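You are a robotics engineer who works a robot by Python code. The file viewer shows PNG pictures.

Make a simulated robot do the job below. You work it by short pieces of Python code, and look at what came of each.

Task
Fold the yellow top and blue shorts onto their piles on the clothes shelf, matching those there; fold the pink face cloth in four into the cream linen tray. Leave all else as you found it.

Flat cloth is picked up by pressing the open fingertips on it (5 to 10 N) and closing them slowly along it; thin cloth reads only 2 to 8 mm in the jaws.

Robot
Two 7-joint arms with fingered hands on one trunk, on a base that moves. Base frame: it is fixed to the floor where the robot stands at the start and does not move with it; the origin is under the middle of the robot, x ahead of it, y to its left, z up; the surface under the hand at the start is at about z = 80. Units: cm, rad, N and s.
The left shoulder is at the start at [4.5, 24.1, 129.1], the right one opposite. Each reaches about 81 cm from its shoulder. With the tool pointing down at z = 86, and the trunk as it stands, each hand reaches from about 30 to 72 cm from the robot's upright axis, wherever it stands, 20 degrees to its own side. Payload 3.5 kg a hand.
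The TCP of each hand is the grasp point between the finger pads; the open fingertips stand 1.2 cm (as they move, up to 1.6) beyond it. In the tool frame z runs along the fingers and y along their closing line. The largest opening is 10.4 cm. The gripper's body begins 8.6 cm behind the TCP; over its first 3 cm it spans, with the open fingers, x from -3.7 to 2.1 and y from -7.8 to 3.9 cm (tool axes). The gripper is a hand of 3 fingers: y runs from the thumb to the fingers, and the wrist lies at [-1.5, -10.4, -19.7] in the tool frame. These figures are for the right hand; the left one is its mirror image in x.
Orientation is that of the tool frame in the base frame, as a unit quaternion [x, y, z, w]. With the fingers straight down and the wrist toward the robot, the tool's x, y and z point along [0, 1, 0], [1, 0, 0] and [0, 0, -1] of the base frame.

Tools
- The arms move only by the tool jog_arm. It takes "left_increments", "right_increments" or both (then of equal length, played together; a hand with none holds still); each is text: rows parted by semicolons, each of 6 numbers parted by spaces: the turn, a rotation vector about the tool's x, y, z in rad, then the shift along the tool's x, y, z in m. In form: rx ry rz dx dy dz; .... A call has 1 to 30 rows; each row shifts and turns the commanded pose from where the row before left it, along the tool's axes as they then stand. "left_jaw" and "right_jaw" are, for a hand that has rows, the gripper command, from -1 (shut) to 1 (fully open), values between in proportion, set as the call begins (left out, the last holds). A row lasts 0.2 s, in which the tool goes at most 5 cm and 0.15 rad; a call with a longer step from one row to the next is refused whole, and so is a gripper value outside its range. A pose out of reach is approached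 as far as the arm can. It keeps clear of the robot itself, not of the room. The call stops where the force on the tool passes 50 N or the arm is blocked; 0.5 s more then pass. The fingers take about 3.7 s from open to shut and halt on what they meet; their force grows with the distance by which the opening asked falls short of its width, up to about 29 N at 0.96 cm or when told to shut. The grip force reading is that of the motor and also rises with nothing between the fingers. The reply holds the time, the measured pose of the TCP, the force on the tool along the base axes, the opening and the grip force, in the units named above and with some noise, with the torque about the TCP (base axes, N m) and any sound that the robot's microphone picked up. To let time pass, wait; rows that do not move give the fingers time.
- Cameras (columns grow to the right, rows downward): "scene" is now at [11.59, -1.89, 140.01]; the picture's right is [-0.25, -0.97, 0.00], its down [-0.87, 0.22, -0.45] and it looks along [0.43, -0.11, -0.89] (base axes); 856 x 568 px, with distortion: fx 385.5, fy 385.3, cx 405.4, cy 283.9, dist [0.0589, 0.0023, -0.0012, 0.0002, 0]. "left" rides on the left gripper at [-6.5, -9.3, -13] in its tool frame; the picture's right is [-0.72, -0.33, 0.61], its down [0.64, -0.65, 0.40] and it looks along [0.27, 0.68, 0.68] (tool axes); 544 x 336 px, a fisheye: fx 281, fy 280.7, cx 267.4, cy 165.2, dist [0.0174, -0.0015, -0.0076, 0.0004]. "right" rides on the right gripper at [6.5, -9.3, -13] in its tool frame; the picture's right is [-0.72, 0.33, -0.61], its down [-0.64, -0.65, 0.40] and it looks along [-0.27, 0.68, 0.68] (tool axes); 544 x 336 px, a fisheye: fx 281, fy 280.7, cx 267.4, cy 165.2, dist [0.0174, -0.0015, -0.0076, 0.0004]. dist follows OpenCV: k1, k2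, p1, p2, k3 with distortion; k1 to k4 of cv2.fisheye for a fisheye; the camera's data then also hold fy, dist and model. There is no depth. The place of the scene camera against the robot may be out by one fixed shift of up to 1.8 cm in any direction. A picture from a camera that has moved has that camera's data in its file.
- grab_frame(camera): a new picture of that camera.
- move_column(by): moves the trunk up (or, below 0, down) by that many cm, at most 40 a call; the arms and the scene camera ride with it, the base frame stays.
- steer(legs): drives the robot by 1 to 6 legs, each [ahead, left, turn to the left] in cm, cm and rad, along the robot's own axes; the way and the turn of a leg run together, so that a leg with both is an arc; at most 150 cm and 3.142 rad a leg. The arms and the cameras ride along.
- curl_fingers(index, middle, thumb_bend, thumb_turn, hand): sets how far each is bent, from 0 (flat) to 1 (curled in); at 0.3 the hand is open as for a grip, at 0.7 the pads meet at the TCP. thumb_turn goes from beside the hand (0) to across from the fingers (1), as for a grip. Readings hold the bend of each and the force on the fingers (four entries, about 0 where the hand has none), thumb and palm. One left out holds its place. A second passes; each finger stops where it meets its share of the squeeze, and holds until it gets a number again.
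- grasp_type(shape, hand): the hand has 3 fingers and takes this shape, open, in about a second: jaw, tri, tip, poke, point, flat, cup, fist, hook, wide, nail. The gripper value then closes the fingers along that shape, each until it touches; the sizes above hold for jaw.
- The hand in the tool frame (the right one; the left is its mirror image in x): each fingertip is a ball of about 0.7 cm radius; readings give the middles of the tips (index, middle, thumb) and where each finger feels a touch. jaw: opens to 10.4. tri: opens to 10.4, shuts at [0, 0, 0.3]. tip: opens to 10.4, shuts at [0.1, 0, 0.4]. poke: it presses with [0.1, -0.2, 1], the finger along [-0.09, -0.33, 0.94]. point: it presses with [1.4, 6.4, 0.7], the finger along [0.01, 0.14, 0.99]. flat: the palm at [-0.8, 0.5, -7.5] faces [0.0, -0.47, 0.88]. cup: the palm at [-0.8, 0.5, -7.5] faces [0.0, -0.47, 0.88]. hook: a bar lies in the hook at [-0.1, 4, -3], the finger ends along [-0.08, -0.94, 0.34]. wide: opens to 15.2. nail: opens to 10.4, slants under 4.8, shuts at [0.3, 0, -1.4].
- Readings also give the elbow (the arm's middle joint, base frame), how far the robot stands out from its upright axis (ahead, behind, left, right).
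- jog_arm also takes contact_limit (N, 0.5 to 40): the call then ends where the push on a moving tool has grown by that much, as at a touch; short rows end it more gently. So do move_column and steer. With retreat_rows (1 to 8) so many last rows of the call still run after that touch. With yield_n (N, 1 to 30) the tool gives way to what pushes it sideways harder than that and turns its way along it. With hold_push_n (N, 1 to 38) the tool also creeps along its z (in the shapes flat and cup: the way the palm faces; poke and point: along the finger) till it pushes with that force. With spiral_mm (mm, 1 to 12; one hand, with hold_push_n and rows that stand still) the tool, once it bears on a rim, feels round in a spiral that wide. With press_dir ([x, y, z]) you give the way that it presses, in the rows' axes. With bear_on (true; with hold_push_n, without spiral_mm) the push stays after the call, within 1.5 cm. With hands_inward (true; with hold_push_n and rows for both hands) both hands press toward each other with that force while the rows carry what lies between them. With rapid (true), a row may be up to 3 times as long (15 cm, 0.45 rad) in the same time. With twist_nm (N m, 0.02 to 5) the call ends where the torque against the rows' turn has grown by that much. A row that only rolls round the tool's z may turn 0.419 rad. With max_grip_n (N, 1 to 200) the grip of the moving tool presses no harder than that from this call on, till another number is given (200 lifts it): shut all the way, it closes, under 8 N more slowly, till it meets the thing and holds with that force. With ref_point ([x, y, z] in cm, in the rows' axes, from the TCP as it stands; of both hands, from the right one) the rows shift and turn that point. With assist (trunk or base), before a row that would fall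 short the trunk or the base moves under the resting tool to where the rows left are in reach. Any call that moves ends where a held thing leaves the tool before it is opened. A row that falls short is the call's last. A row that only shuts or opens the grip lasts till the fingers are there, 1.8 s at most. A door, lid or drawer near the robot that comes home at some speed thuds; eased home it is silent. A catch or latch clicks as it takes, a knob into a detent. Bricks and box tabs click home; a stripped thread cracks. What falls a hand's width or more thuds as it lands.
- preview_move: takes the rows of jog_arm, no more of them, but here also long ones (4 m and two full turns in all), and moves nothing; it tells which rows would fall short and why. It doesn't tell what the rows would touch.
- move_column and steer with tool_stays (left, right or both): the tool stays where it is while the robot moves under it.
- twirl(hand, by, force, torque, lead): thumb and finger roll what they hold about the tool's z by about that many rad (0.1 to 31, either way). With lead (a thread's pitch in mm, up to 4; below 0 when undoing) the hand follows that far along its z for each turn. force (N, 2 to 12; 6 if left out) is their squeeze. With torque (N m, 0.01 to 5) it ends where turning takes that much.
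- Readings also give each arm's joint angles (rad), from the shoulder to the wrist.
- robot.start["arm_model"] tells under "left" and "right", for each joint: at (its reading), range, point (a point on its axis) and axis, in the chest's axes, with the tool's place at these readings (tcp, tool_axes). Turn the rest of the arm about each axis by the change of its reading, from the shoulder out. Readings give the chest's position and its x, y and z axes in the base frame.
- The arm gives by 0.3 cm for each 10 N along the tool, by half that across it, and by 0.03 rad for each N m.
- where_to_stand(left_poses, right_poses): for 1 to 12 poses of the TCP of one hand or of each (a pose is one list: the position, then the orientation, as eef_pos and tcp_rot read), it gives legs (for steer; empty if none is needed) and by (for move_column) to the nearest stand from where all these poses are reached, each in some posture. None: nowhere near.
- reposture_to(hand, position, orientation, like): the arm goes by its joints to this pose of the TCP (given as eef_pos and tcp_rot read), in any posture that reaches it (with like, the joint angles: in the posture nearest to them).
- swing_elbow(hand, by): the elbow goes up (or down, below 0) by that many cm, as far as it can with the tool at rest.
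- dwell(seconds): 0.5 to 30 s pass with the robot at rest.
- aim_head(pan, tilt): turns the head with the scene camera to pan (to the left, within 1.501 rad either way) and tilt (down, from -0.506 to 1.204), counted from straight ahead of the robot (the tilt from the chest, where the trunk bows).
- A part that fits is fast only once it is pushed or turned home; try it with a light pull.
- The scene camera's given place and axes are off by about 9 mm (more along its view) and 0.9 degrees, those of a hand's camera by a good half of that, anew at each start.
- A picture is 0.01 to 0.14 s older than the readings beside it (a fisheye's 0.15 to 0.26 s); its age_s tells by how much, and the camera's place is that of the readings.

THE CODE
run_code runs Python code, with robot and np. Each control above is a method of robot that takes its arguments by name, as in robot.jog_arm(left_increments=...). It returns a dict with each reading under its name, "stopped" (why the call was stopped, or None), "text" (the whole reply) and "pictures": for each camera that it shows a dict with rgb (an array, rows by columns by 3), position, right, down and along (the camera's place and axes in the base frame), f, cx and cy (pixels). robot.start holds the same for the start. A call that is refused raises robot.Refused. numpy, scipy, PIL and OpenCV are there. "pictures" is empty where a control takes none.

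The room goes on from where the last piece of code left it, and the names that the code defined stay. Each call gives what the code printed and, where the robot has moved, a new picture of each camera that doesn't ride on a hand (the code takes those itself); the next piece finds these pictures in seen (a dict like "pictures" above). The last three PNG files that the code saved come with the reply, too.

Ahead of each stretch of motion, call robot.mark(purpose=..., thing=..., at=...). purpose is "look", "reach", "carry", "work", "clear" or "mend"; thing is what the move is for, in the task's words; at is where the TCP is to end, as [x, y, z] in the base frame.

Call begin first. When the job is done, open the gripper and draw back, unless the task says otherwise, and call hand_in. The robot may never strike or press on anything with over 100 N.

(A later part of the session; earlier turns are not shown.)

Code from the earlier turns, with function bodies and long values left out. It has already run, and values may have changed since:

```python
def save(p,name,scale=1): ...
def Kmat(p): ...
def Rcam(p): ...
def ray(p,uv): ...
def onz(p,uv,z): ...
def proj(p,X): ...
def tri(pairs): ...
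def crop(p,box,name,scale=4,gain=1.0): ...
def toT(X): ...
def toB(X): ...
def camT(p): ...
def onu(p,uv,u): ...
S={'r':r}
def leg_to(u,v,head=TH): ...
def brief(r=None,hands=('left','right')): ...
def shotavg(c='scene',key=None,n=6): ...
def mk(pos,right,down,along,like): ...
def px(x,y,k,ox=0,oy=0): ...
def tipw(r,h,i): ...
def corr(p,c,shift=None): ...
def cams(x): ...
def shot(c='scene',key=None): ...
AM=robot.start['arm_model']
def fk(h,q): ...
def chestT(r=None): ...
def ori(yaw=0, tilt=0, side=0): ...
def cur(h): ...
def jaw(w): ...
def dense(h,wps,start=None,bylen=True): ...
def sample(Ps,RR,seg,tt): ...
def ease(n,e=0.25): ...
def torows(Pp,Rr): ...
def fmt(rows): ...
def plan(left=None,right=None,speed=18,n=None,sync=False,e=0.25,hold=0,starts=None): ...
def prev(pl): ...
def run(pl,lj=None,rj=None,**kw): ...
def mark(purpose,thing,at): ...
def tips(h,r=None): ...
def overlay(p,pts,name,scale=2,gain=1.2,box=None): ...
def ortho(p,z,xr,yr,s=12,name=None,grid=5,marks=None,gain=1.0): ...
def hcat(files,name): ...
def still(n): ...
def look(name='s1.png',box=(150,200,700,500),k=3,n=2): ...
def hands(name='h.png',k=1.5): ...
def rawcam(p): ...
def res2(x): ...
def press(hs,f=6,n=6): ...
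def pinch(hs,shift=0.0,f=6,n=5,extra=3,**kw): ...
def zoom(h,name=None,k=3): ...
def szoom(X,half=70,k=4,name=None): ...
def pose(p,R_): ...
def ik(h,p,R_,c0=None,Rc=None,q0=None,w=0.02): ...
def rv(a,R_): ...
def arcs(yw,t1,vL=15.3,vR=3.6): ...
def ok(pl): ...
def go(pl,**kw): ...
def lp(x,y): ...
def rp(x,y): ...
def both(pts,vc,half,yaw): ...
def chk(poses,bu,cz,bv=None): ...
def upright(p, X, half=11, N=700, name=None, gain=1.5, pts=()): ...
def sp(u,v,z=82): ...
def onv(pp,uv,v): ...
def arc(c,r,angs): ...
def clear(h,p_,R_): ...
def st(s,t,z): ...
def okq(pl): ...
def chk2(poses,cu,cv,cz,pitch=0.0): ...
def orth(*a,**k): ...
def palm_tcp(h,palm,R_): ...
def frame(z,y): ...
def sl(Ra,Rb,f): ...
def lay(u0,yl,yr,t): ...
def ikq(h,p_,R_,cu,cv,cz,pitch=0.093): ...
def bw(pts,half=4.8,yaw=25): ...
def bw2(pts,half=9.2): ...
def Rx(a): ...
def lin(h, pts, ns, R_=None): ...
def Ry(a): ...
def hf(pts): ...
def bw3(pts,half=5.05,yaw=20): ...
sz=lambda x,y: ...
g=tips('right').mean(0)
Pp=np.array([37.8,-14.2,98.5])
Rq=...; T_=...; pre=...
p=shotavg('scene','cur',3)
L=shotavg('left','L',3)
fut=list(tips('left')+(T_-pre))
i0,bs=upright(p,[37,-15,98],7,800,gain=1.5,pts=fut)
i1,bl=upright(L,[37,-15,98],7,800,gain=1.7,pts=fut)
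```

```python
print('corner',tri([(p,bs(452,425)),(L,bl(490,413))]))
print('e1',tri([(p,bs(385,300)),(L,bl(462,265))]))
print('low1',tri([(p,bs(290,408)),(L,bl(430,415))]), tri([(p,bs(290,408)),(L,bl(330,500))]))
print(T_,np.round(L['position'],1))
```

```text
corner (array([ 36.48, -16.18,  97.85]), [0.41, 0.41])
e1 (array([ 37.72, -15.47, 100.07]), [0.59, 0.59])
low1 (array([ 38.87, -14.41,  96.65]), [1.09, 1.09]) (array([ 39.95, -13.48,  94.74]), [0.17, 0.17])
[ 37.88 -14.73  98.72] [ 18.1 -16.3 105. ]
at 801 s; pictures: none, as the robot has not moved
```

```python
go(plan(left=[([37.9,-15.2,98.8],Rq)],n=5))
L=shotavg('left','L',2); i0,bl=upright(L,[37.5,-15,98],7,800,gain=1.7)
S['r']=robot.jog_arm(left_increments=still(9),left_jaw=-1,max_grip_n=15); brief()
L=shotavg('left','L',2); i1,bl=upright(L,[37.5,-15,98],7,800,gain=1.7)
hcat([i0,i1],'h.png')
for bu,bv in [(-10.26,-5.25),(-12,-5.25),(-12,2)]:
  print(bu,bv)
  for h,p_,R_ in [('left',[19,-15,106],ori(-90,0,5)),('left',[19,-20,106],ori(-90,0,5)),('left',[19,6,83],ori(-90,5,0)),('left',[19,-18,83],ori(-90,-5,0)),('right',[41,-20,106],ori(75,5)),('right',[41,6,83],ori(70,10)),('right',[41,-18,83],ori(75,5))]:
    print('  ',h,p_,*ikq(h,p_,R_,bu+3.15,bv,125.4))
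```

```text
t 805.8 stopped: None
left pos [ 37.96 -15.2   98.83] y [ 0.5  -0.87  0.01] z [ 0.58  0.33 -0.74] F [ 3.29 -3.17 -0.1 ] w 0.0 gf 14.8 elbow [ 19.88  15.13 108.7 ]
right pos [ 43.97 -11.03 119.01] y [ 0.7  -0.7   0.14] z [ 0.1  -0.1  -0.99] F [-1.12 -1.45  1.5 ] w 0.0 gf 15.2 elbow [ 23.93 -28.86 134.1 ]
base [-10.26  -5.25] 0.006 chest [ -7.12  -5.24 125.51] travel [-34.9, 40.5] head [0.0, 0.867]
-10.26 -5.25
   left [19, -15, 106] [ 1.09  0.07 -1.07  2.12  1.03 -1.58  0.12] 0.0 [ 21.  18. 110.]
   left [19, -20, 106] [ 1.08 -0.09 -1.09  1.96  0.94 -1.59  0.09] 0.0 [ 20.  13. 110.]
   left [19, 6, 83] [ 0.41  0.85 -0.94  2.06  1.23 -0.94 -0.77] 0.0 [  3.  40. 105.]
   left [19, -18, 83] [ 0.65  0.03 -1.23  1.64  0.7  -1.24 -0.28] 0.0 [ 12.  17. 100.]
   right [41, -20, 106] [ 1.01  0.53 -0.53  1.6   1.39 -1.57 -0.6 ] 0.0 [ 18. -43. 111.]
   right [41, 6, 83] [ 0.79 -0.1  -0.79  0.97  0.92 -0.87 -0.72] 0.0 [ 16. -24. 104.]
   right [41, -18, 83] [ 0.69  0.38 -0.59  1.26  1.22 -1.19 -1.03] 0.0 [ 13. -39. 103.]
-12 -5.25
   left [19, -15, 106] [ 1.1   0.08 -1.05  2.07  1.05 -1.57  0.06] 0.0 [ 19.  19. 110.]
   left [19, -20, 106] [ 1.09 -0.09 -1.07  1.91  0.96 -1.58  0.04] 0.0 [ 19.  14. 110.]
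   left [19, 6, 83] [ 0.42  0.81 -0.9   2.01  1.25 -0.99 -0.81] 0.0 [  2.  39. 105.]
   left [19, -18, 83] [ 0.67  0.02 -1.2   1.59  0.73 -1.24 -0.32] 0.0 [ 11.  17. 101.]
   right [41, -20, 106] [ 1.04  0.48 -0.52  1.51  1.36 -1.58 -0.65] 0.0 [ 17. -42. 111.]
   right [41, 6, 83] [ 0.83 -0.16 -0.7   0.83  0.93 -0.87 -0.83] 0.0 [ 15. -23. 105.]
   right [41, -18, 83] [ 0.73  0.33 -0.56  1.15  1.2  -1.21 -1.09] 0.0 [ 12. -38. 103.]
-12 2
   left [19, -15, 106] [ 1.08 -0.16 -1.07  1.83  0.92 -1.57  0.02] 0.0 [ 18.  19. 110.]
   left [19, -20, 106] [ 1.07 -0.32 -1.07  1.64  0.84 -1.55 -0.04] 0.0 [ 17.  14. 111.]
   left [19, 6, 83] [ 0.54  0.63 -1.06  1.97  1.08 -0.99 -0.61] 0.0 [  6.  42. 102.]
   left [19, -18, 83] [ 0.67 -0.23 -1.18  1.3   0.65 -1.2  -0.37] 0.0 [ 10.  16. 102.]
   right [41, -20, 106] [ 1.01  0.59 -0.42  1.45  1.43 -1.65 -0.79] 0.0 [ 15. -38. 112.]
   right [41, 6, 83] [ 0.77  0.05 -0.72  1.06  1.03 -0.95 -0.82] 0.0 [ 14. -22. 103.]
   right [41, -18, 83] [ 0.71  0.42 -0.44  1.1   1.26 -1.3  -1.24] 0.0 [ 12. -33. 104.]
at 806 s; pictures: scene, h.png
```

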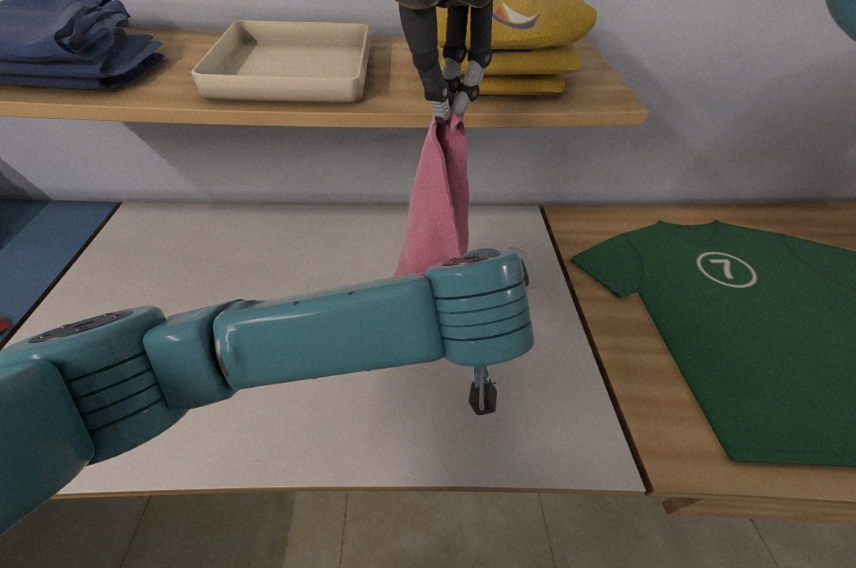

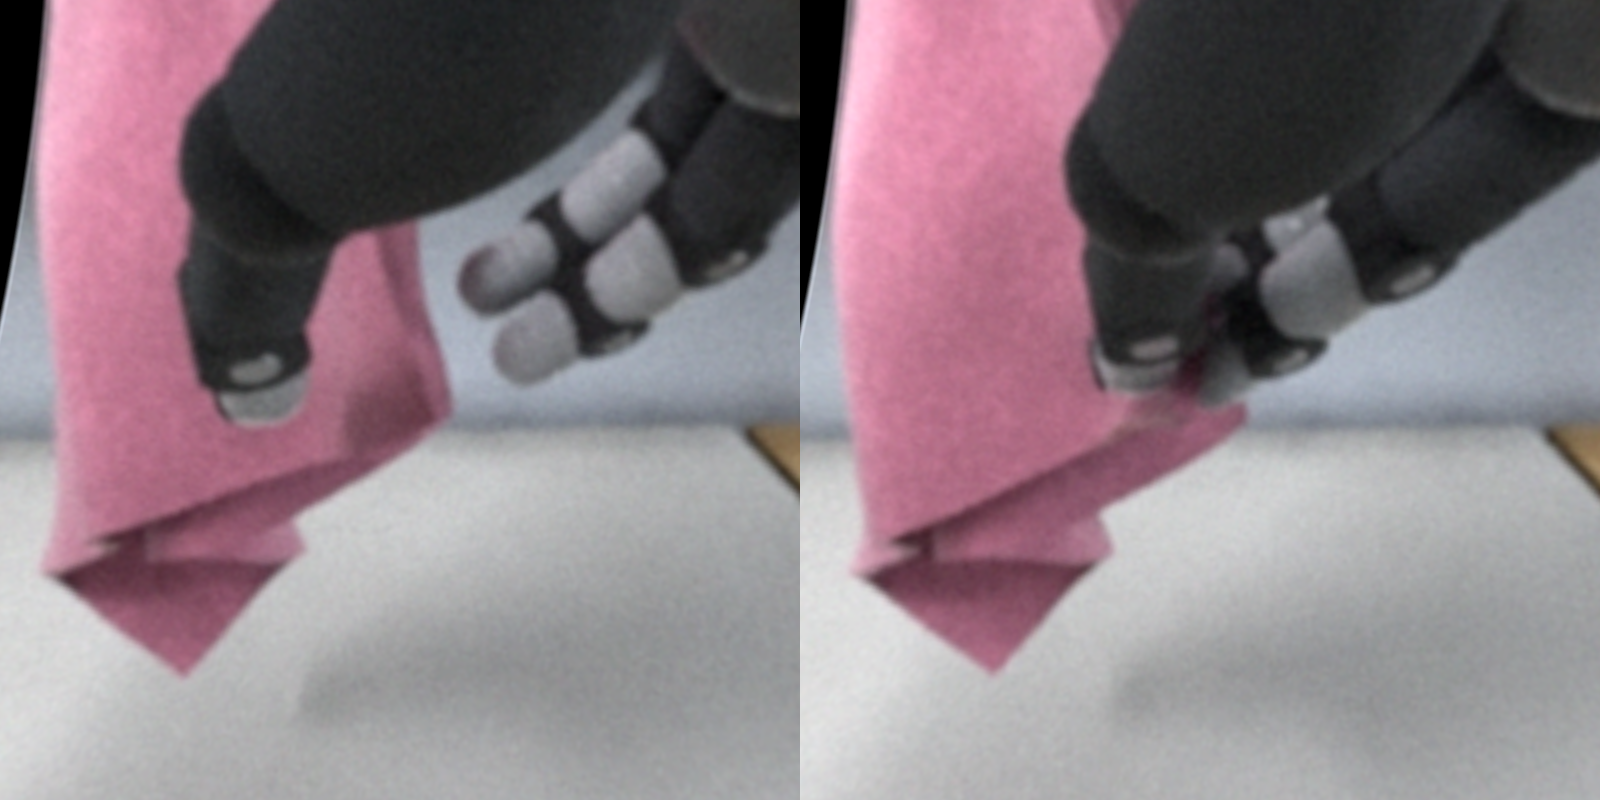

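```python
mark('work','pink face cloth',[30,-18,108])
Lw=[([29,-16,101],ori(-70,0,32)),([22.7,-17,105.5],ori(-82,0,16)),([20,-18,107.5],ori(-90,0,5))]
Rw=[([43,-14,116],ori(0,8)),([42,-16.5,111],ori(45,6)),([41,-18,107.5],ori(75,5))]
pl=plan(left=Lw,right=Rw,speed=13,sync=True); print(okq(pl))
go(pl); brief(); print(np.round(S['r']['left_joint angles'],2),np.round(S['r']['right_joint angles'],2))
hands('h.png')
```

```text
True
t 813.2 stopped: None
left pos [ 20.09 -18.01 107.59] y [-0. -1. -0.] z [ 0.08  0.   -1.  ] F [ 2.34 -1.18 -0.8 ] w 0.0 gf 15.1 elbow [ 22.03  15.94 112.3 ]
right pos [ 41.02 -17.89 107.47] y [0.26 0.96 0.09] z [ 0.03  0.09 -1.  ] F [-0.7 -0.4 -3.1] w 0.0 gf 14.3 elbow [ 18.28 -48.62 124.6 ]
base [-10.26  -5.25] 0.006 chest [ -7.11  -5.24 125.51] travel [-34.9, 40.5] head [0.0, 0.867]
[ 1.17 -0.02 -1.09  1.99  1.06 -1.55  0.12] [ 1.62  0.79 -1.49  1.61  1.93 -0.98 -0.59]
at 815 s; pictures: scene, h.png
```

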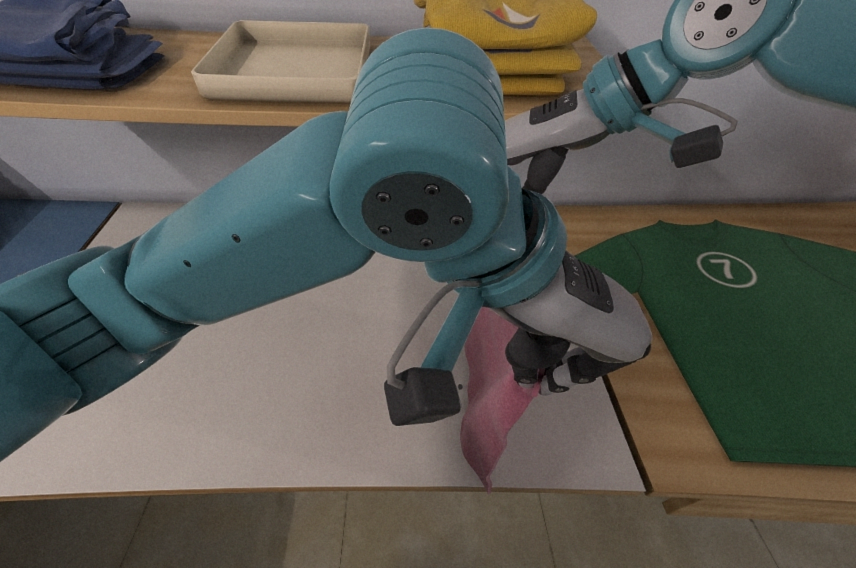

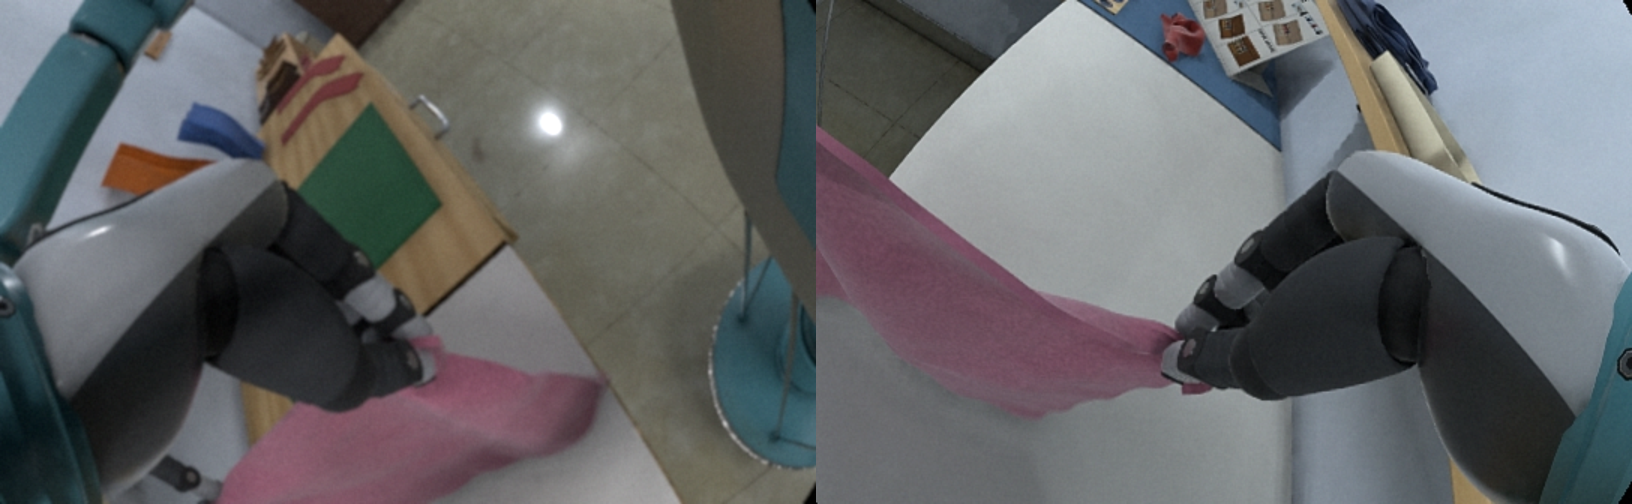

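```python
p=shotavg('scene','cur',3); L=shotavg('left','L',3); R_=shotavg('right','R',3)
print(tri([(p,(489,490)),(L,(605/1.5,383/1.5))]))
def nf(pts,uL=20.0,uR=41.3,tl=0,yr=72):
    return [([uL,v,z],ori(-90,tl_,3)) for v,z,tl_,tr_ in pts],[([uR,v,z],ori(yr,tr_)) for v,z,tl_,tr_ in pts]
Lw,Rw=nf([(-20.5,106,0,5),(-18.5,102.5,0,5),(-11,96.5,0,5),(-1,91,0,5)],uL=19.3,uR=40.6)
pl=plan(left=Lw,right=Rw,speed=9,sync=True); print(okq(pl))
i0,_=upright(L,[28,-17,96],16,700,gain=1.6); i1,_=upright(R_,[32,-17,96],16,700,gain=1.6); hcat([i0,i1],'h.png')
```

```text
(array([ 19.6 , -18.64,  77.58]), [0.24, 0.24])
True
at 818 s; pictures: scene, h.png
```

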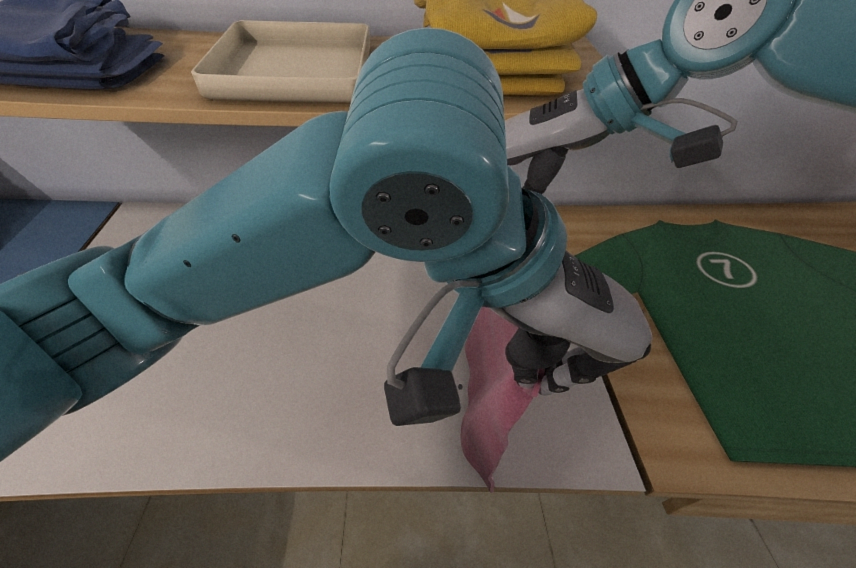

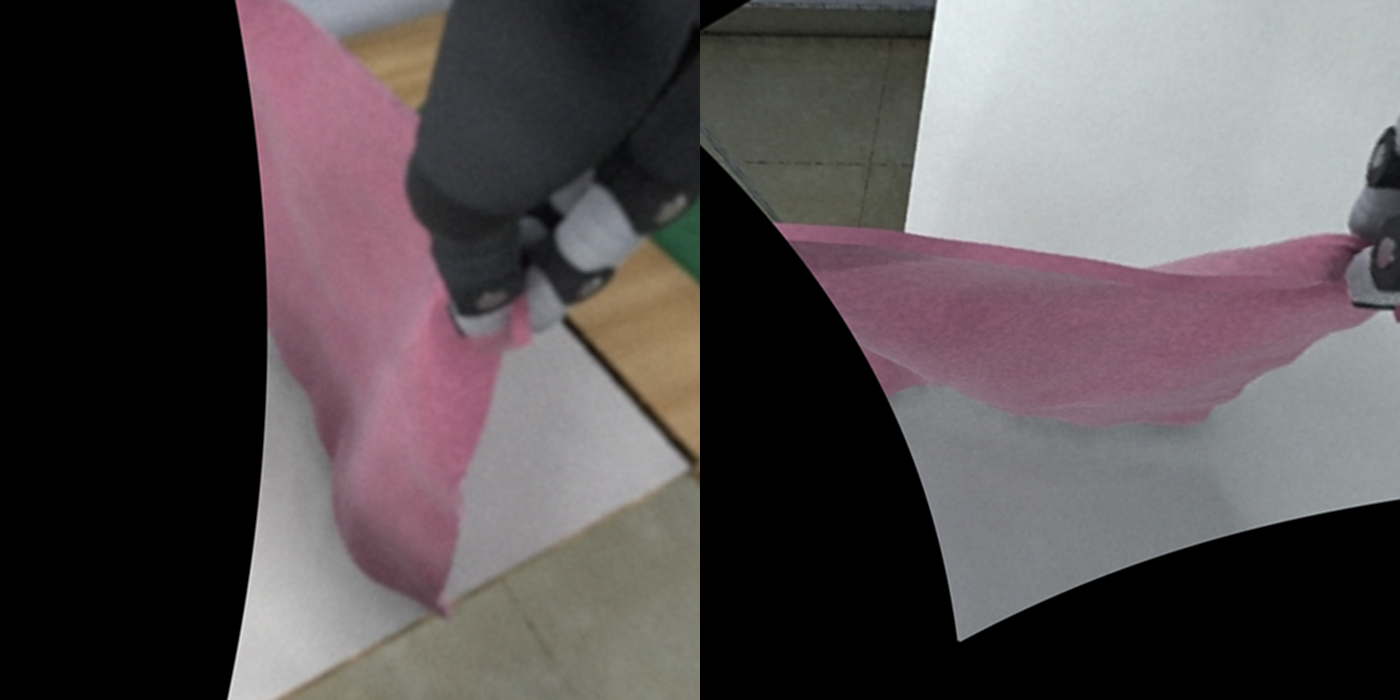

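```python
Lw,Rw=nf([(-20.5,107,0,5),(-18.5,103,0,5),(-10.5,96.8,0,5),(0,91,0,5)],uL=18.9,uR=40.3)
pl=plan(left=Lw,right=Rw,speed=9,sync=True); print(okq(pl))
go(pl); brief()
p=shotavg('scene','cur',4); L=shotavg('left','L',3); R_=shotavg('right','R',3)
hcat([orth(p,80.5,(12,50),(-25,10),s=20,gain=1.5),orth(L,80.5,(12,50),(-25,10),s=20,gain=1.6)],'o.png')
hands('h.png')
```

```text
True
t 822.7 stopped: None
left pos [18.84 -0.01 90.98] y [ 0. -1.  0.] z [ 0.05 -0.   -1.  ] F [ 2.23 -2.2  -1.  ] w 0.0 gf 15.2 elbow [ 12.16  37.49 109.  ]
right pos [40.22 -0.07 91.01] y [0.31 0.95 0.09] z [ 0.03  0.08 -1.  ] F [-1.7  -1.37 -2.1 ] w 0.0 gf 15.4 elbow [ 23.45 -34.92 117.  ]
base [-10.25  -5.26] 0.006 chest [ -7.13  -5.24 125.59] travel [-34.9, 40.5] head [0.0, 0.867]
at 823 s; pictures: scene, o.png, h.png
```

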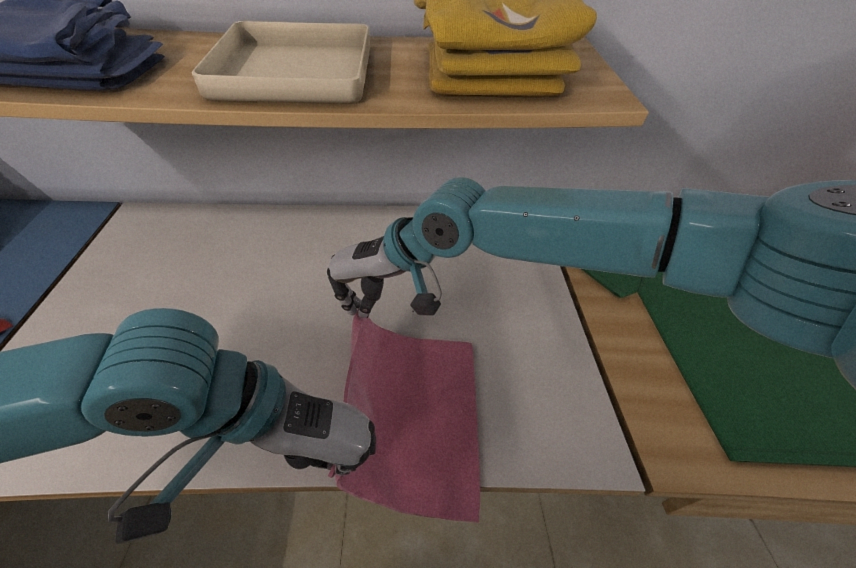

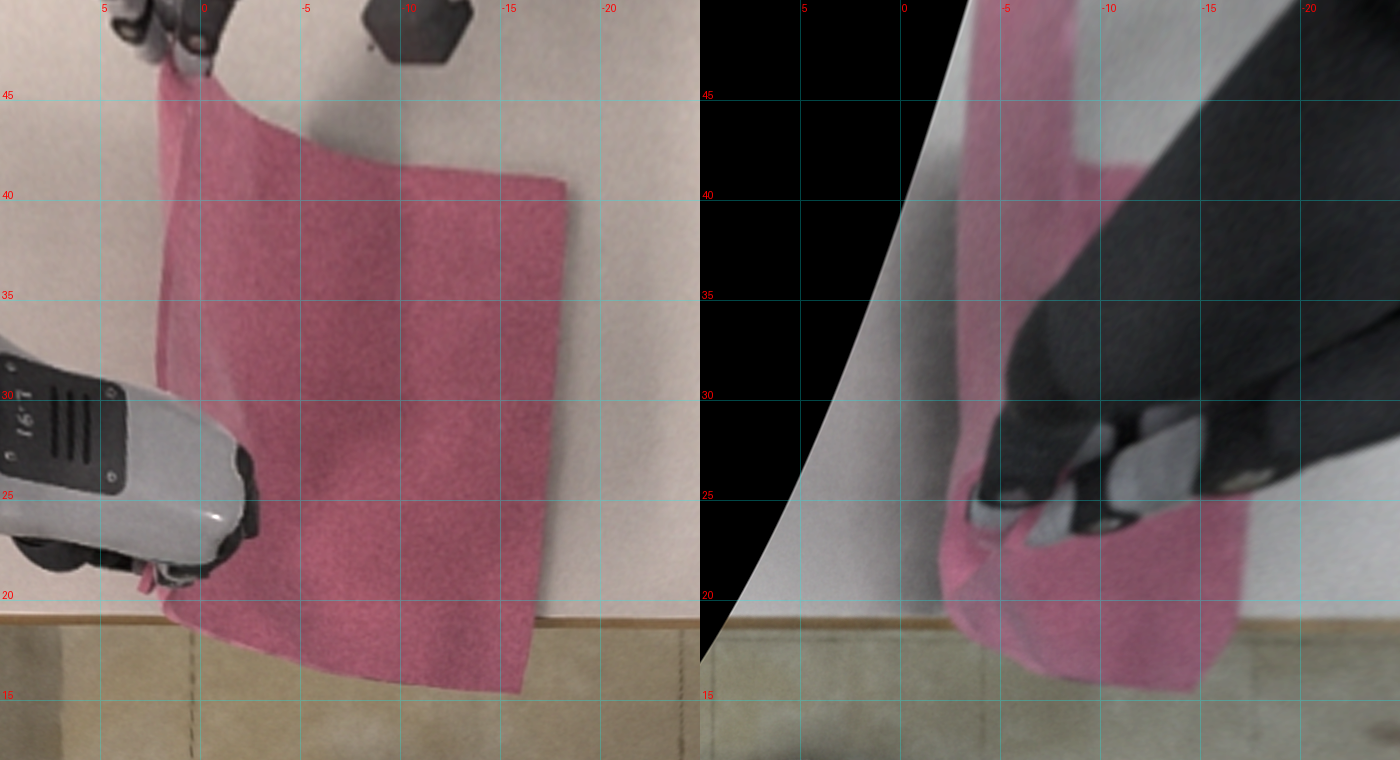

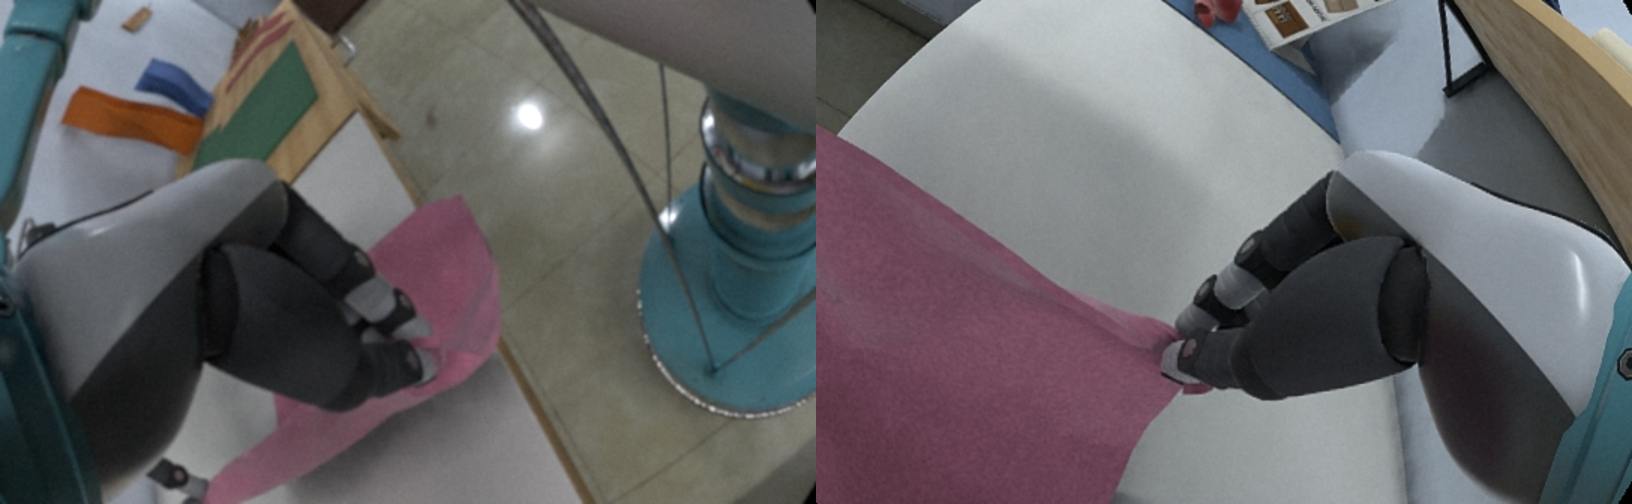

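```python
Lw=[([18.4,-4.5,91],ori(-90,-2,3)),([17.9,-9.5,88.6],ori(-88,-6,3)),([17.5,-12.8,85],ori(-87,-10,3)),([17.3,-14.0,82.8],ori(-86,-12,3))]
Rw=[([39.9,-5,91],ori(74,8)),([39.4,-10.3,88.6],ori(76,12)),([39.0,-13.9,85],ori(78,16)),([38.8,-15.3,82.9],ori(80,18))]
pl=plan(left=Lw,right=Rw,speed=8,sync=True); print(okq(pl))
go(pl); brief()
p=shotavg('scene','cur',4); L=shotavg('left','L',3); R_=shotavg('right','R',3)
hcat([orth(p,81,(12,50),(-25,10),s=20,gain=1.5),orth(R_,81,(12,50),(-25,10),s=20,gain=1.6)],'o.png')
hands('h.png')
```

```text
True
t 826.4 stopped: None
left pos [ 17.28 -13.99  82.8 ] y [ 0.07 -0.97 -0.21] z [ 0.04  0.21 -0.98] F [ 2.41 -1.59 -0.8 ] w 0.0 gf 14.7 elbow [ 15.43  20.   103.2 ]
right pos [ 38.81 -15.36  82.88] y [0.17 0.94 0.31] z [ 0.05  0.3  -0.95] F [-0.87 -0.26 -2.3 ] w 0.0 gf 14.7 elbow [ 15.21 -44.71 109.  ]
base [-10.26  -5.25] 0.006 chest [ -7.14  -5.23 125.55] travel [-34.9, 40.5] head [0.0, 0.867]
at 826 s; pictures: scene, o.png, h.png
```

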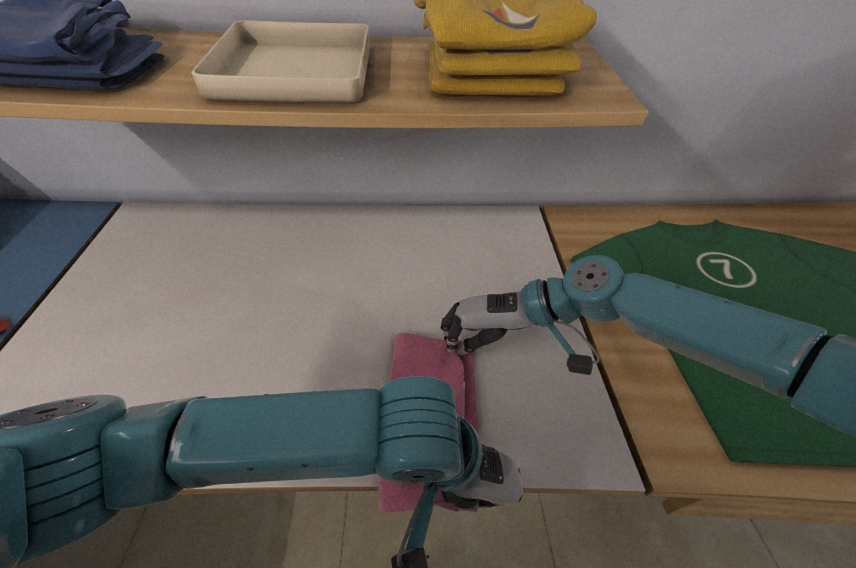

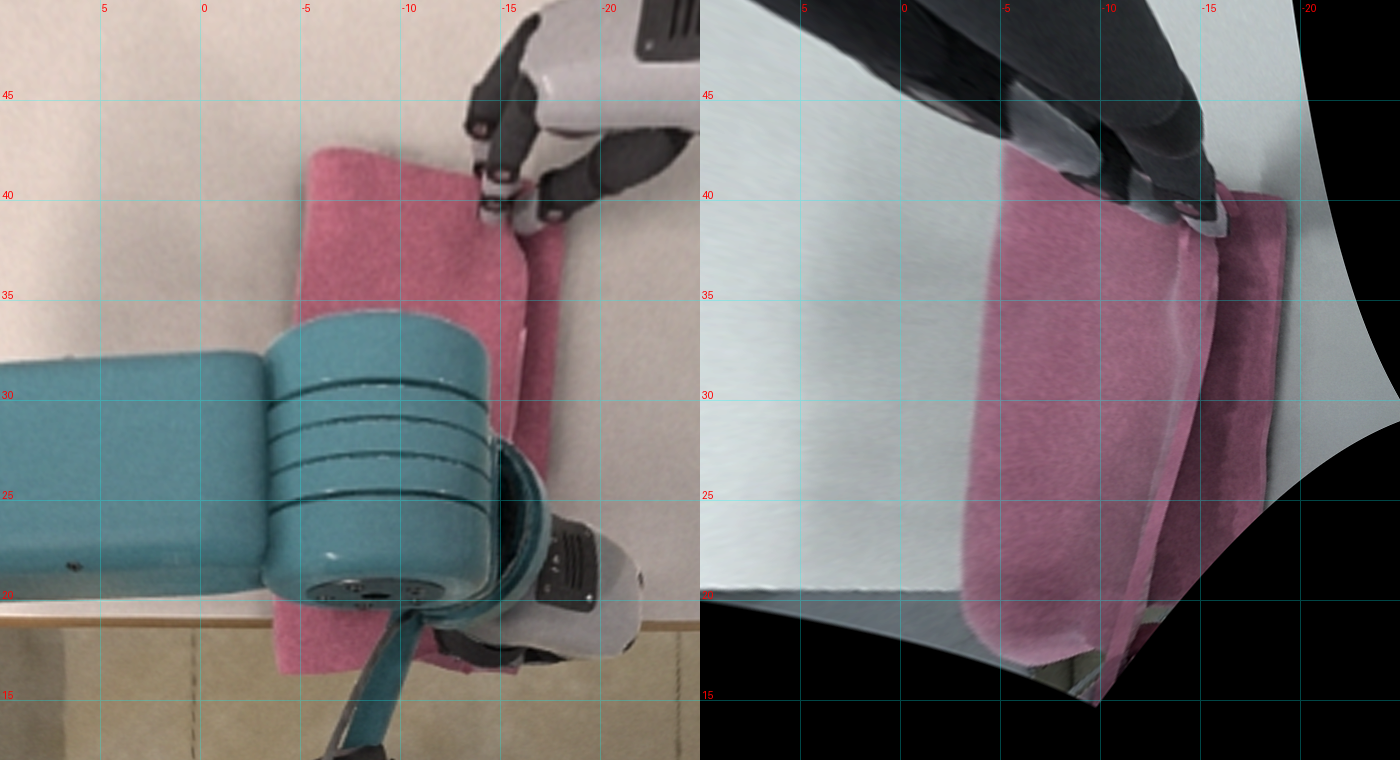

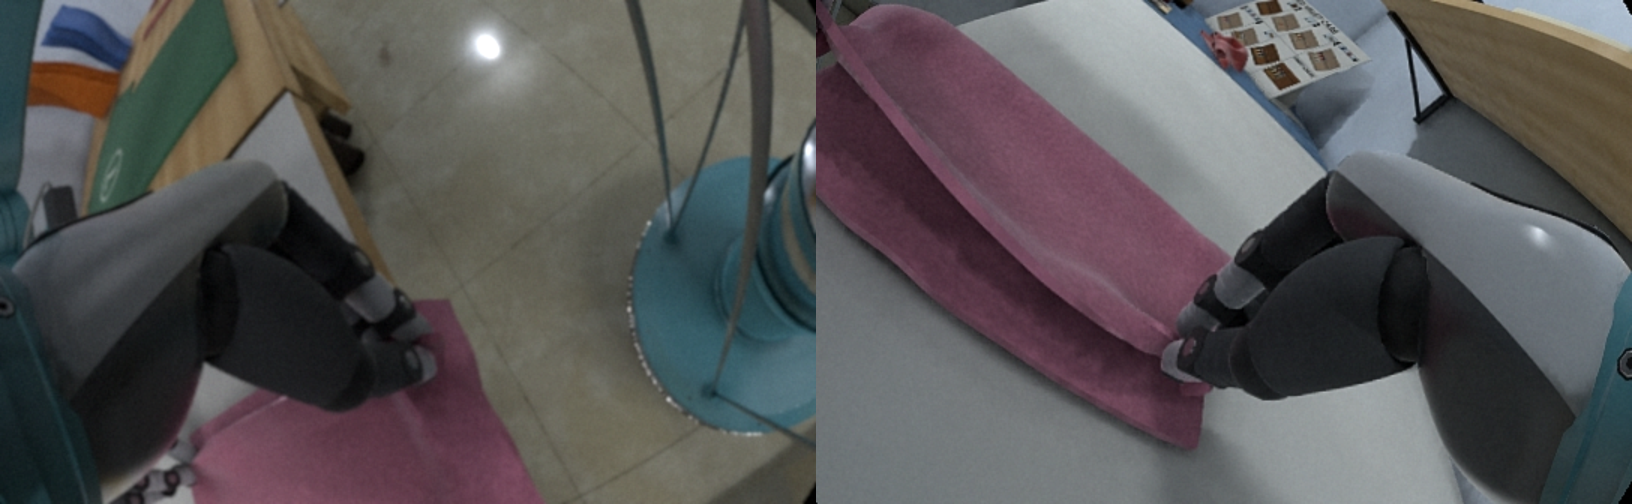

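```python
import inspect
brief()
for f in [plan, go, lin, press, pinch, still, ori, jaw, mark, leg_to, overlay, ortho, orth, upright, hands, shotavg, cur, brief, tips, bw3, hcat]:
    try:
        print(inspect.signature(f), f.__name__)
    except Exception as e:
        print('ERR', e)
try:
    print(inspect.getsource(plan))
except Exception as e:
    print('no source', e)
```

```text
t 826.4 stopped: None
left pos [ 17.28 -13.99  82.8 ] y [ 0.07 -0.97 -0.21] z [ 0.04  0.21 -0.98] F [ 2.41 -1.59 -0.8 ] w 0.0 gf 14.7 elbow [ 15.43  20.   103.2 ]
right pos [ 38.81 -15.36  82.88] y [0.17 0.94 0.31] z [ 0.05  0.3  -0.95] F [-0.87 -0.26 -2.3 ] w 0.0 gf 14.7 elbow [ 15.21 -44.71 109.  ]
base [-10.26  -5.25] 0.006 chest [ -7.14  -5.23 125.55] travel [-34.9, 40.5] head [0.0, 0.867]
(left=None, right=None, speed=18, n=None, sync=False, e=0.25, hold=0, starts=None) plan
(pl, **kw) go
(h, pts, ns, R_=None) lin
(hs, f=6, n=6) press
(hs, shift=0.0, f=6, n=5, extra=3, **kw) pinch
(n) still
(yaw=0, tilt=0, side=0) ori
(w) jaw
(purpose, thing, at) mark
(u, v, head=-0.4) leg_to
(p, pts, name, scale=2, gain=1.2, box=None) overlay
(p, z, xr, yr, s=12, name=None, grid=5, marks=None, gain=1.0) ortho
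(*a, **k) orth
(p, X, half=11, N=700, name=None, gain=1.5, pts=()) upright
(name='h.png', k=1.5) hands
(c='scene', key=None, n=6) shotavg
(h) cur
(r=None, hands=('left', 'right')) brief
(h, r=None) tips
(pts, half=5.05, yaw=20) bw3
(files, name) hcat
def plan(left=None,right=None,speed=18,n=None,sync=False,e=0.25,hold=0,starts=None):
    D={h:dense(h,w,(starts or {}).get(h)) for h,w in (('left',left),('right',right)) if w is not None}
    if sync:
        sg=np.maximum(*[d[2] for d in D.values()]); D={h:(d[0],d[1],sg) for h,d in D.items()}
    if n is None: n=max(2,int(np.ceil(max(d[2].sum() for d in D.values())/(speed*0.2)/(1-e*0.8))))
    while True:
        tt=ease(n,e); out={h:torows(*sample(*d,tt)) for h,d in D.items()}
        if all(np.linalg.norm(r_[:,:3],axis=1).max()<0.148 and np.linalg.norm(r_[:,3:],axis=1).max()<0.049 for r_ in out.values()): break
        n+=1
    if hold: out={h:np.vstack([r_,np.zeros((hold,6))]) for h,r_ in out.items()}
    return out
at 826 s; pictures: none, as the robot has not moved
```

```python
p=shotavg('scene','s0',6)
ortho(p,81,(8,50),(-32,10),s=22,name='o.png',gain=1.5)
hands('h.png')
```

```text
at 826 s; pictures: o.png, h.png
```

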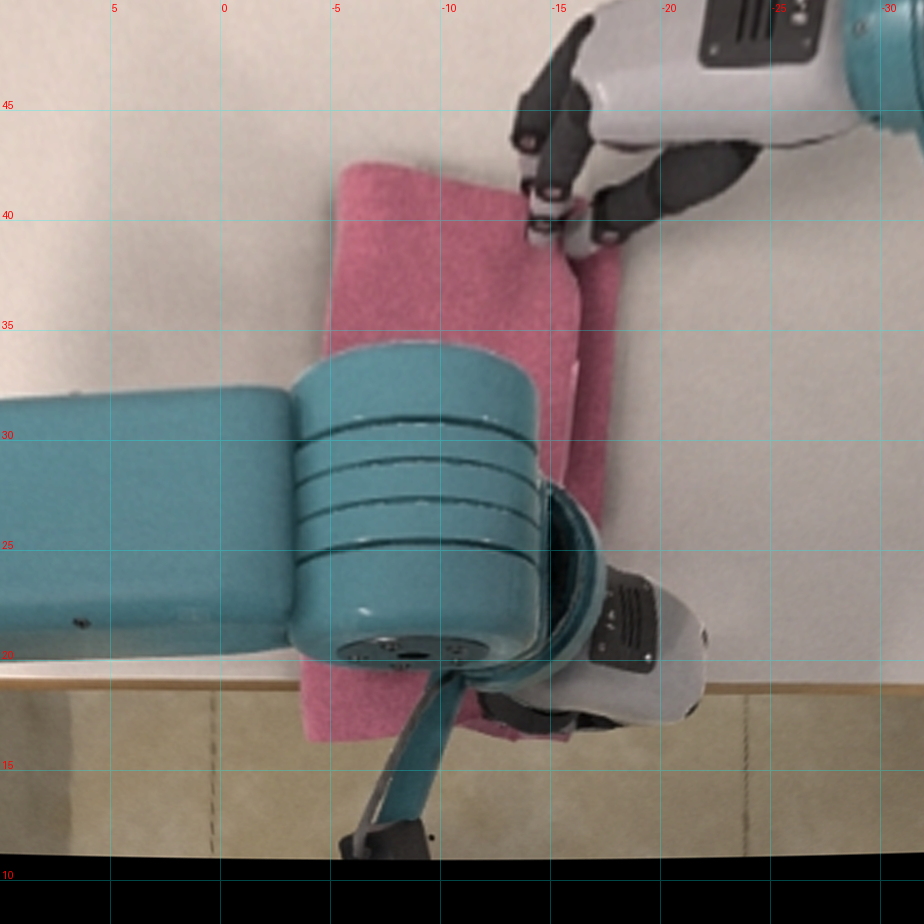

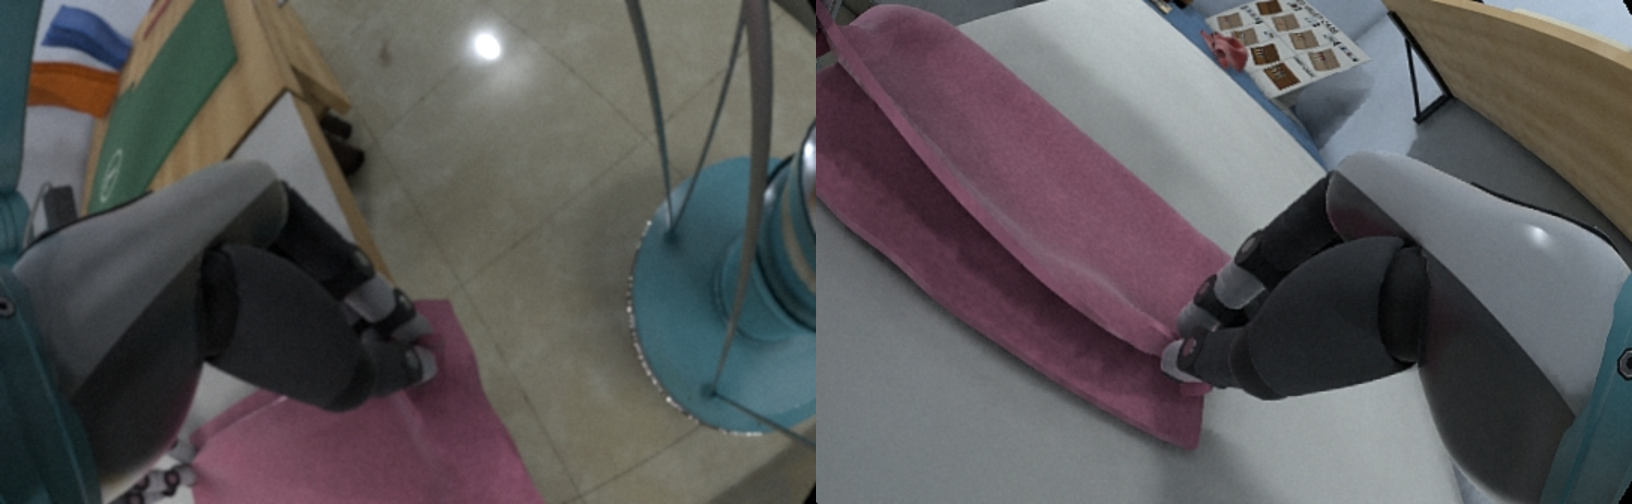

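```python
print(S['r'].keys())
pl_,Rl=cur('left'); pr_,Rr=cur('right')
for cu,cv,cz in [(-7.14,-5.2,125.5),(-11,-9,125.5),(-14,-10,125.5),(-14,-10,120),(-12,-10,120)]:
    print(cu,cv,cz)
    print('  L now',ikq('left',pl_,Rl,cu,cv,cz)); print('  R now',ikq('right',pr_,Rr,cu,cv,cz))
    for y,t in [(40,50),(45,55)]:
        print('  L pin',y,t,ikq('left',np.array([19.6,-6,80.2]),ori(-y,t),cu,cv,cz)); print('  R pin',y,t,ikq('right',np.array([19.6,-14,80.2]),ori(y,t),cu,cv,cz))
```

```text
dict_keys(['stopped', 'text', 't', 'left_eef_pos', 'left_tcp_rot', 'left_contact_force', 'left_wrist_torque', 'left_grip_width', 'left_finger_force', 'left_shape', 'left_bend', 'left_finger forces', 'left_fingertips', 'left_joint angles', 'left_elbow', 'right_eef_pos', 'right_tcp_rot', 'right_contact_force', 'right_wrist_torque', 'right_grip_width', 'right_finger_force', 'right_shape', 'right_bend', 'right_finger forces', 'right_fingertips', 'right_joint angles', 'right_elbow', "left joints allow a turn about the tool's z of", "right joints allow a turn about the tool's z of", 'trunk travel left (down, up)', 'robot x, y, heading', 'stands out', 'chest position', 'chest axes', 'head pan, tilt', 'pictures'])
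-7.14 -5.2 125.5
  L now (array([ 0.61,  0.09, -1.27,  1.79,  0.55, -1.4 , -0.14]), 0.0, array([11., 19., 99.]))
  R now (array([ 0.57,  0.33, -0.44,  1.25,  1.37, -1.21, -1.29]), 0.0, array([ 10., -38., 101.]))
  L pin 40 50 (array([-0.31,  0.3 , -0.67,  1.7 ,  0.09,  0.31, -0.11]), 0.0, array([-15.,  26.,  97.]))
  R pin 40 50 (array([-0.35,  0.56, -0.6 ,  1.76,  0.17,  0.43, -0.  ]), 0.0, array([-14., -44., 100.]))
  L pin 45 55 (array([-0.21,  0.38, -0.77,  1.61,  0.12,  0.47, -0.06]), 0.0, array([-12.,  28.,  97.]))
  R pin 45 55 (array([-0.24,  0.62, -0.7 ,  1.65,  0.18,  0.61,  0.05]), 0.0, array([-12., -45., 100.]))
-11 -9 125.5
  L now (array([ 0.67,  0.19, -1.21,  1.79,  0.67, -1.36, -0.23]), 0.0, array([  8.,  18., 101.]))
  R now (array([ 0.7 ,  0.17, -0.41,  0.99,  1.29, -1.21, -1.36]), 0.0, array([ 10., -37., 102.]))
  L pin 40 50 (array([-0.21,  0.4 , -0.66,  1.69,  0.13,  0.31, -0.01]), 0.0, array([-15.,  25.,  97.]))
  R pin 40 50 (array([-0.22,  0.45, -0.64,  1.7 ,  0.15,  0.34,  0.01]), 0.0, array([-15., -45.,  98.]))
  L pin 45 55 (array([-0.11,  0.46, -0.76,  1.59,  0.15,  0.49,  0.05]), 0.0, array([-13.,  27.,  98.]))
  R pin 45 55 (array([-0.12,  0.51, -0.75,  1.59,  0.16,  0.51,  0.07]), 0.0, array([-13., -46.,  98.]))
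-14 -10 125.5
  L now (array([ 0.7 ,  0.2 , -1.17,  1.72,  0.73, -1.34, -0.31]), 0.0, array([  6.,  17., 101.]))
  R now (array([ 0.84,  0.05, -0.3 ,  0.71,  1.21, -1.22, -1.49]), 0.0, array([ 11., -35., 105.]))
  L pin 40 50 (array([-0.13,  0.42, -0.67,  1.64,  0.15,  0.3 ,  0.04]), 0.0, array([-16.,  25.,  97.]))
  R pin 40 50 (array([-0.13,  0.42, -0.67,  1.65,  0.15,  0.3 ,  0.04]), 0.0, array([-16., -45.,  97.]))
  L pin 45 55 (array([-0.03,  0.48, -0.77,  1.53,  0.16,  0.49,  0.1 ]), 0.0, array([-13.,  26.,  98.]))
  R pin 45 55 (array([-0.03,  0.48, -0.77,  1.53,  0.16,  0.49,  0.1 ]), 0.0, array([-13., -46.,  98.]))
-14 -10 120
  L now (array([ 0.79,  0.2 , -1.14,  1.84,  0.8 , -1.46, -0.22]), 0.0, array([ 8., 18., 97.]))
  R now (array([ 0.83,  0.14, -0.41,  0.97,  1.27, -1.27, -1.26]), 0.0, array([ 10., -37.,  99.]))
  L pin 40 50 (array([-0.18,  0.46, -0.61,  1.89,  0.13,  0.12,  0.07]), 0.0, array([-17.,  26.,  92.]))
  R pin 40 50 (array([-0.18,  0.46, -0.61,  1.89,  0.13,  0.12,  0.07]), 0.0, array([-17., -46.,  92.]))
  L pin 45 55 (array([-0.09,  0.54, -0.71,  1.79,  0.17,  0.31,  0.11]), 0.0, array([-15.,  28.,  93.]))
  R pin 45 55 (array([-0.09,  0.54, -0.71,  1.79,  0.17,  0.31,  0.11]), 0.0, array([-15., -48.,  93.]))
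-12 -10 120
  L now (array([ 0.77,  0.22, -1.17,  1.9 ,  0.77, -1.48, -0.17]), 0.0, array([10., 18., 97.]))
  R now (array([ 0.76,  0.2 , -0.46,  1.12,  1.3 , -1.24, -1.18]), 0.0, array([ 11., -39.,  98.]))
  L pin 40 50 (array([-0.25,  0.46, -0.6 ,  1.93,  0.12,  0.14,  0.04]), 0.0, array([-17.,  26.,  93.]))
  R pin 40 50 (array([-0.25,  0.46, -0.6 ,  1.93,  0.11,  0.14,  0.04]), 0.0, array([-17., -46.,  93.]))
  L pin 45 55 (array([-0.15,  0.55, -0.69,  1.83,  0.16,  0.32,  0.08]), 0.0, array([-14.,  28.,  93.]))
  R pin 45 55 (array([-0.15,  0.55, -0.69,  1.83,  0.16,  0.32,  0.08]), 0.0, array([-14., -48.,  93.]))
at 826 s; pictures: none, as the robot has not moved
```

```python
pl_,Rl=cur('left'); pr_,Rr=cur('right')
for y,t in [(35,50),(40,50),(45,52)]:
    RL=ori(-y,t); RR_=ori(y,t)
    wl=[([17.3,-17,82.7],Rl),([16.5,-17,87],Rl),([14,-8,88],sl(Rl,RL,0.7)),([15,-3,82],RL),([16,-2.5,79.5],RL),([19.8,-6,80.1],RL)]
    print(y,t,'L',okq(plan(left=wl,n=28)))
    wr=[([38.6,-18.5,82.7],Rr),([37,-19,88],Rr),([22,-20,89],sl(Rr,RR_,0.7)),([15,-17,82],RR_),([16,-17,79.5],RR_),([19.8,-14,80.1],RR_)]
    print(y,t,'R',okq(plan(right=wr,n=28)))
    print('both',okq(plan(left=wl,right=wr,n=30)))
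print(tips('left'),tips('right'))
```

```text
35 50 L left hand would fall short: row 8, 9, 10, 11, 12, 13, 14, 15, 16, 17, 18, 19 (row 8: the arm would meet the ro
35 50 R True
both left hand would fall short: row 9, 10, 11, 12, 13, 14, 15, 16, 17, 18, 19, 20 (row 9: the arm would meet the r
40 50 L left hand would fall short: row 8, 9, 10, 11, 12, 13, 14, 15, 16, 17, 18, 19 (row 8: the arm would meet the ro
40 50 R True
both left hand would fall short: row 9, 10, 11, 12, 13, 14, 15, 16, 17, 18, 19, 20 (row 9: the arm would meet the r
45 52 L left hand would fall short: row 8, 9, 10, 11, 12, 13, 14, 15, 16, 17, 18, 19 (row 8: the arm would meet the ro
45 52 R True
both left hand would fall short: row 9, 10, 11, 12, 13, 14, 15, 16, 17, 18, 19, 20 (row 9: the arm would meet the r
[[ 16.84 -13.94  82.48]
 [ 18.3  -13.96  82.42]
 [ 17.36 -12.71  82.63]] [[ 38.58 -14.5   82.65]
 [ 39.89 -15.09  82.42]
 [ 38.41 -16.13  82.12]]
at 826 s; pictures: scene
```

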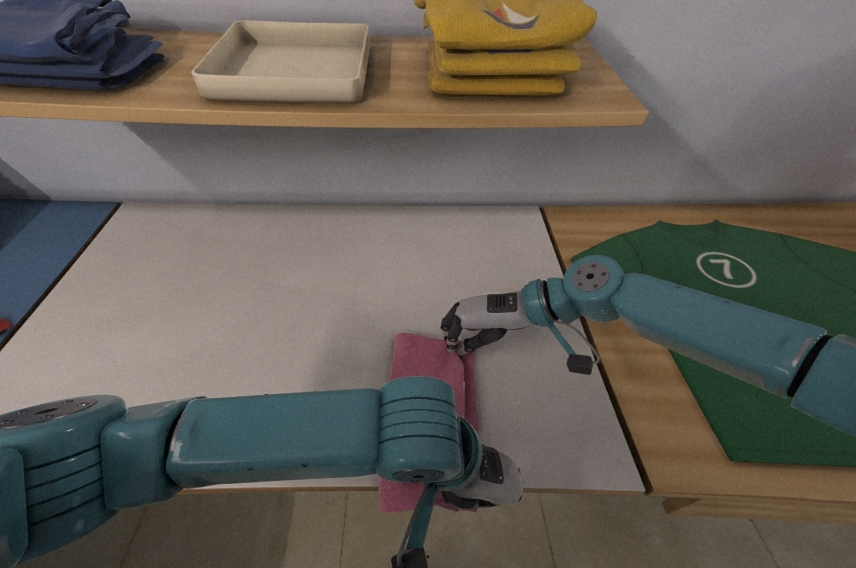

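```python
print(np.array(AM['right']['range']).round(2).tolist())
mark('work','pink face cloth',cur('left')[0])
S['r']=robot.steer(legs=[leg_to(-16,-10)],tool_stays='both')
brief()
pl_,Rl=cur('left'); pr_,Rr=cur('right')
for y,t in [(35,50),(40,50),(45,52)]:
    RL=ori(-y,t); RR_=ori(y,t)
    wl=[([17.3,-17,82.7],Rl),([17,-17,87],Rl),([16,-8,88],sl(Rl,RL,0.7)),([16,-4,83],RL),([16.8,-4,80],RL),([19.8,-6,80.1],RL)]
    print(y,t,'L',okq(plan(left=wl,n=28)))
```

```text
[[-1.15, 2.97], [-0.4, 2.57], [-2.57, 2.57], [0.03, 2.51], [-2.86, 2.86], [-2.01, 2.01], [-3.0, 3.0]]
t 828.8 stopped: None
left pos [ 17.44 -13.93  82.82] y [ 0.06 -0.98 -0.21] z [ 0.04  0.21 -0.98] F [ 2.06 -2.06 -1.7 ] w 0.0 gf 14.5 elbow [ 11.01  19.42 104.9 ]
right pos [ 38.91 -15.27  82.96] y [0.17 0.94 0.3 ] z [ 0.05  0.3  -0.95] F [-1.12  0.07 -2.7 ] w 0.0 gf 15.1 elbow [ 13.56 -41.06 108.9 ]
base [-16.55  -9.93] -0.003 chest [-12.82  -9.97 125.54] travel [-35.0, 40.5] head [0.0, 0.867]
35 50 L True
40 50 L True
45 52 L True
at 829 s; pictures: scene
```

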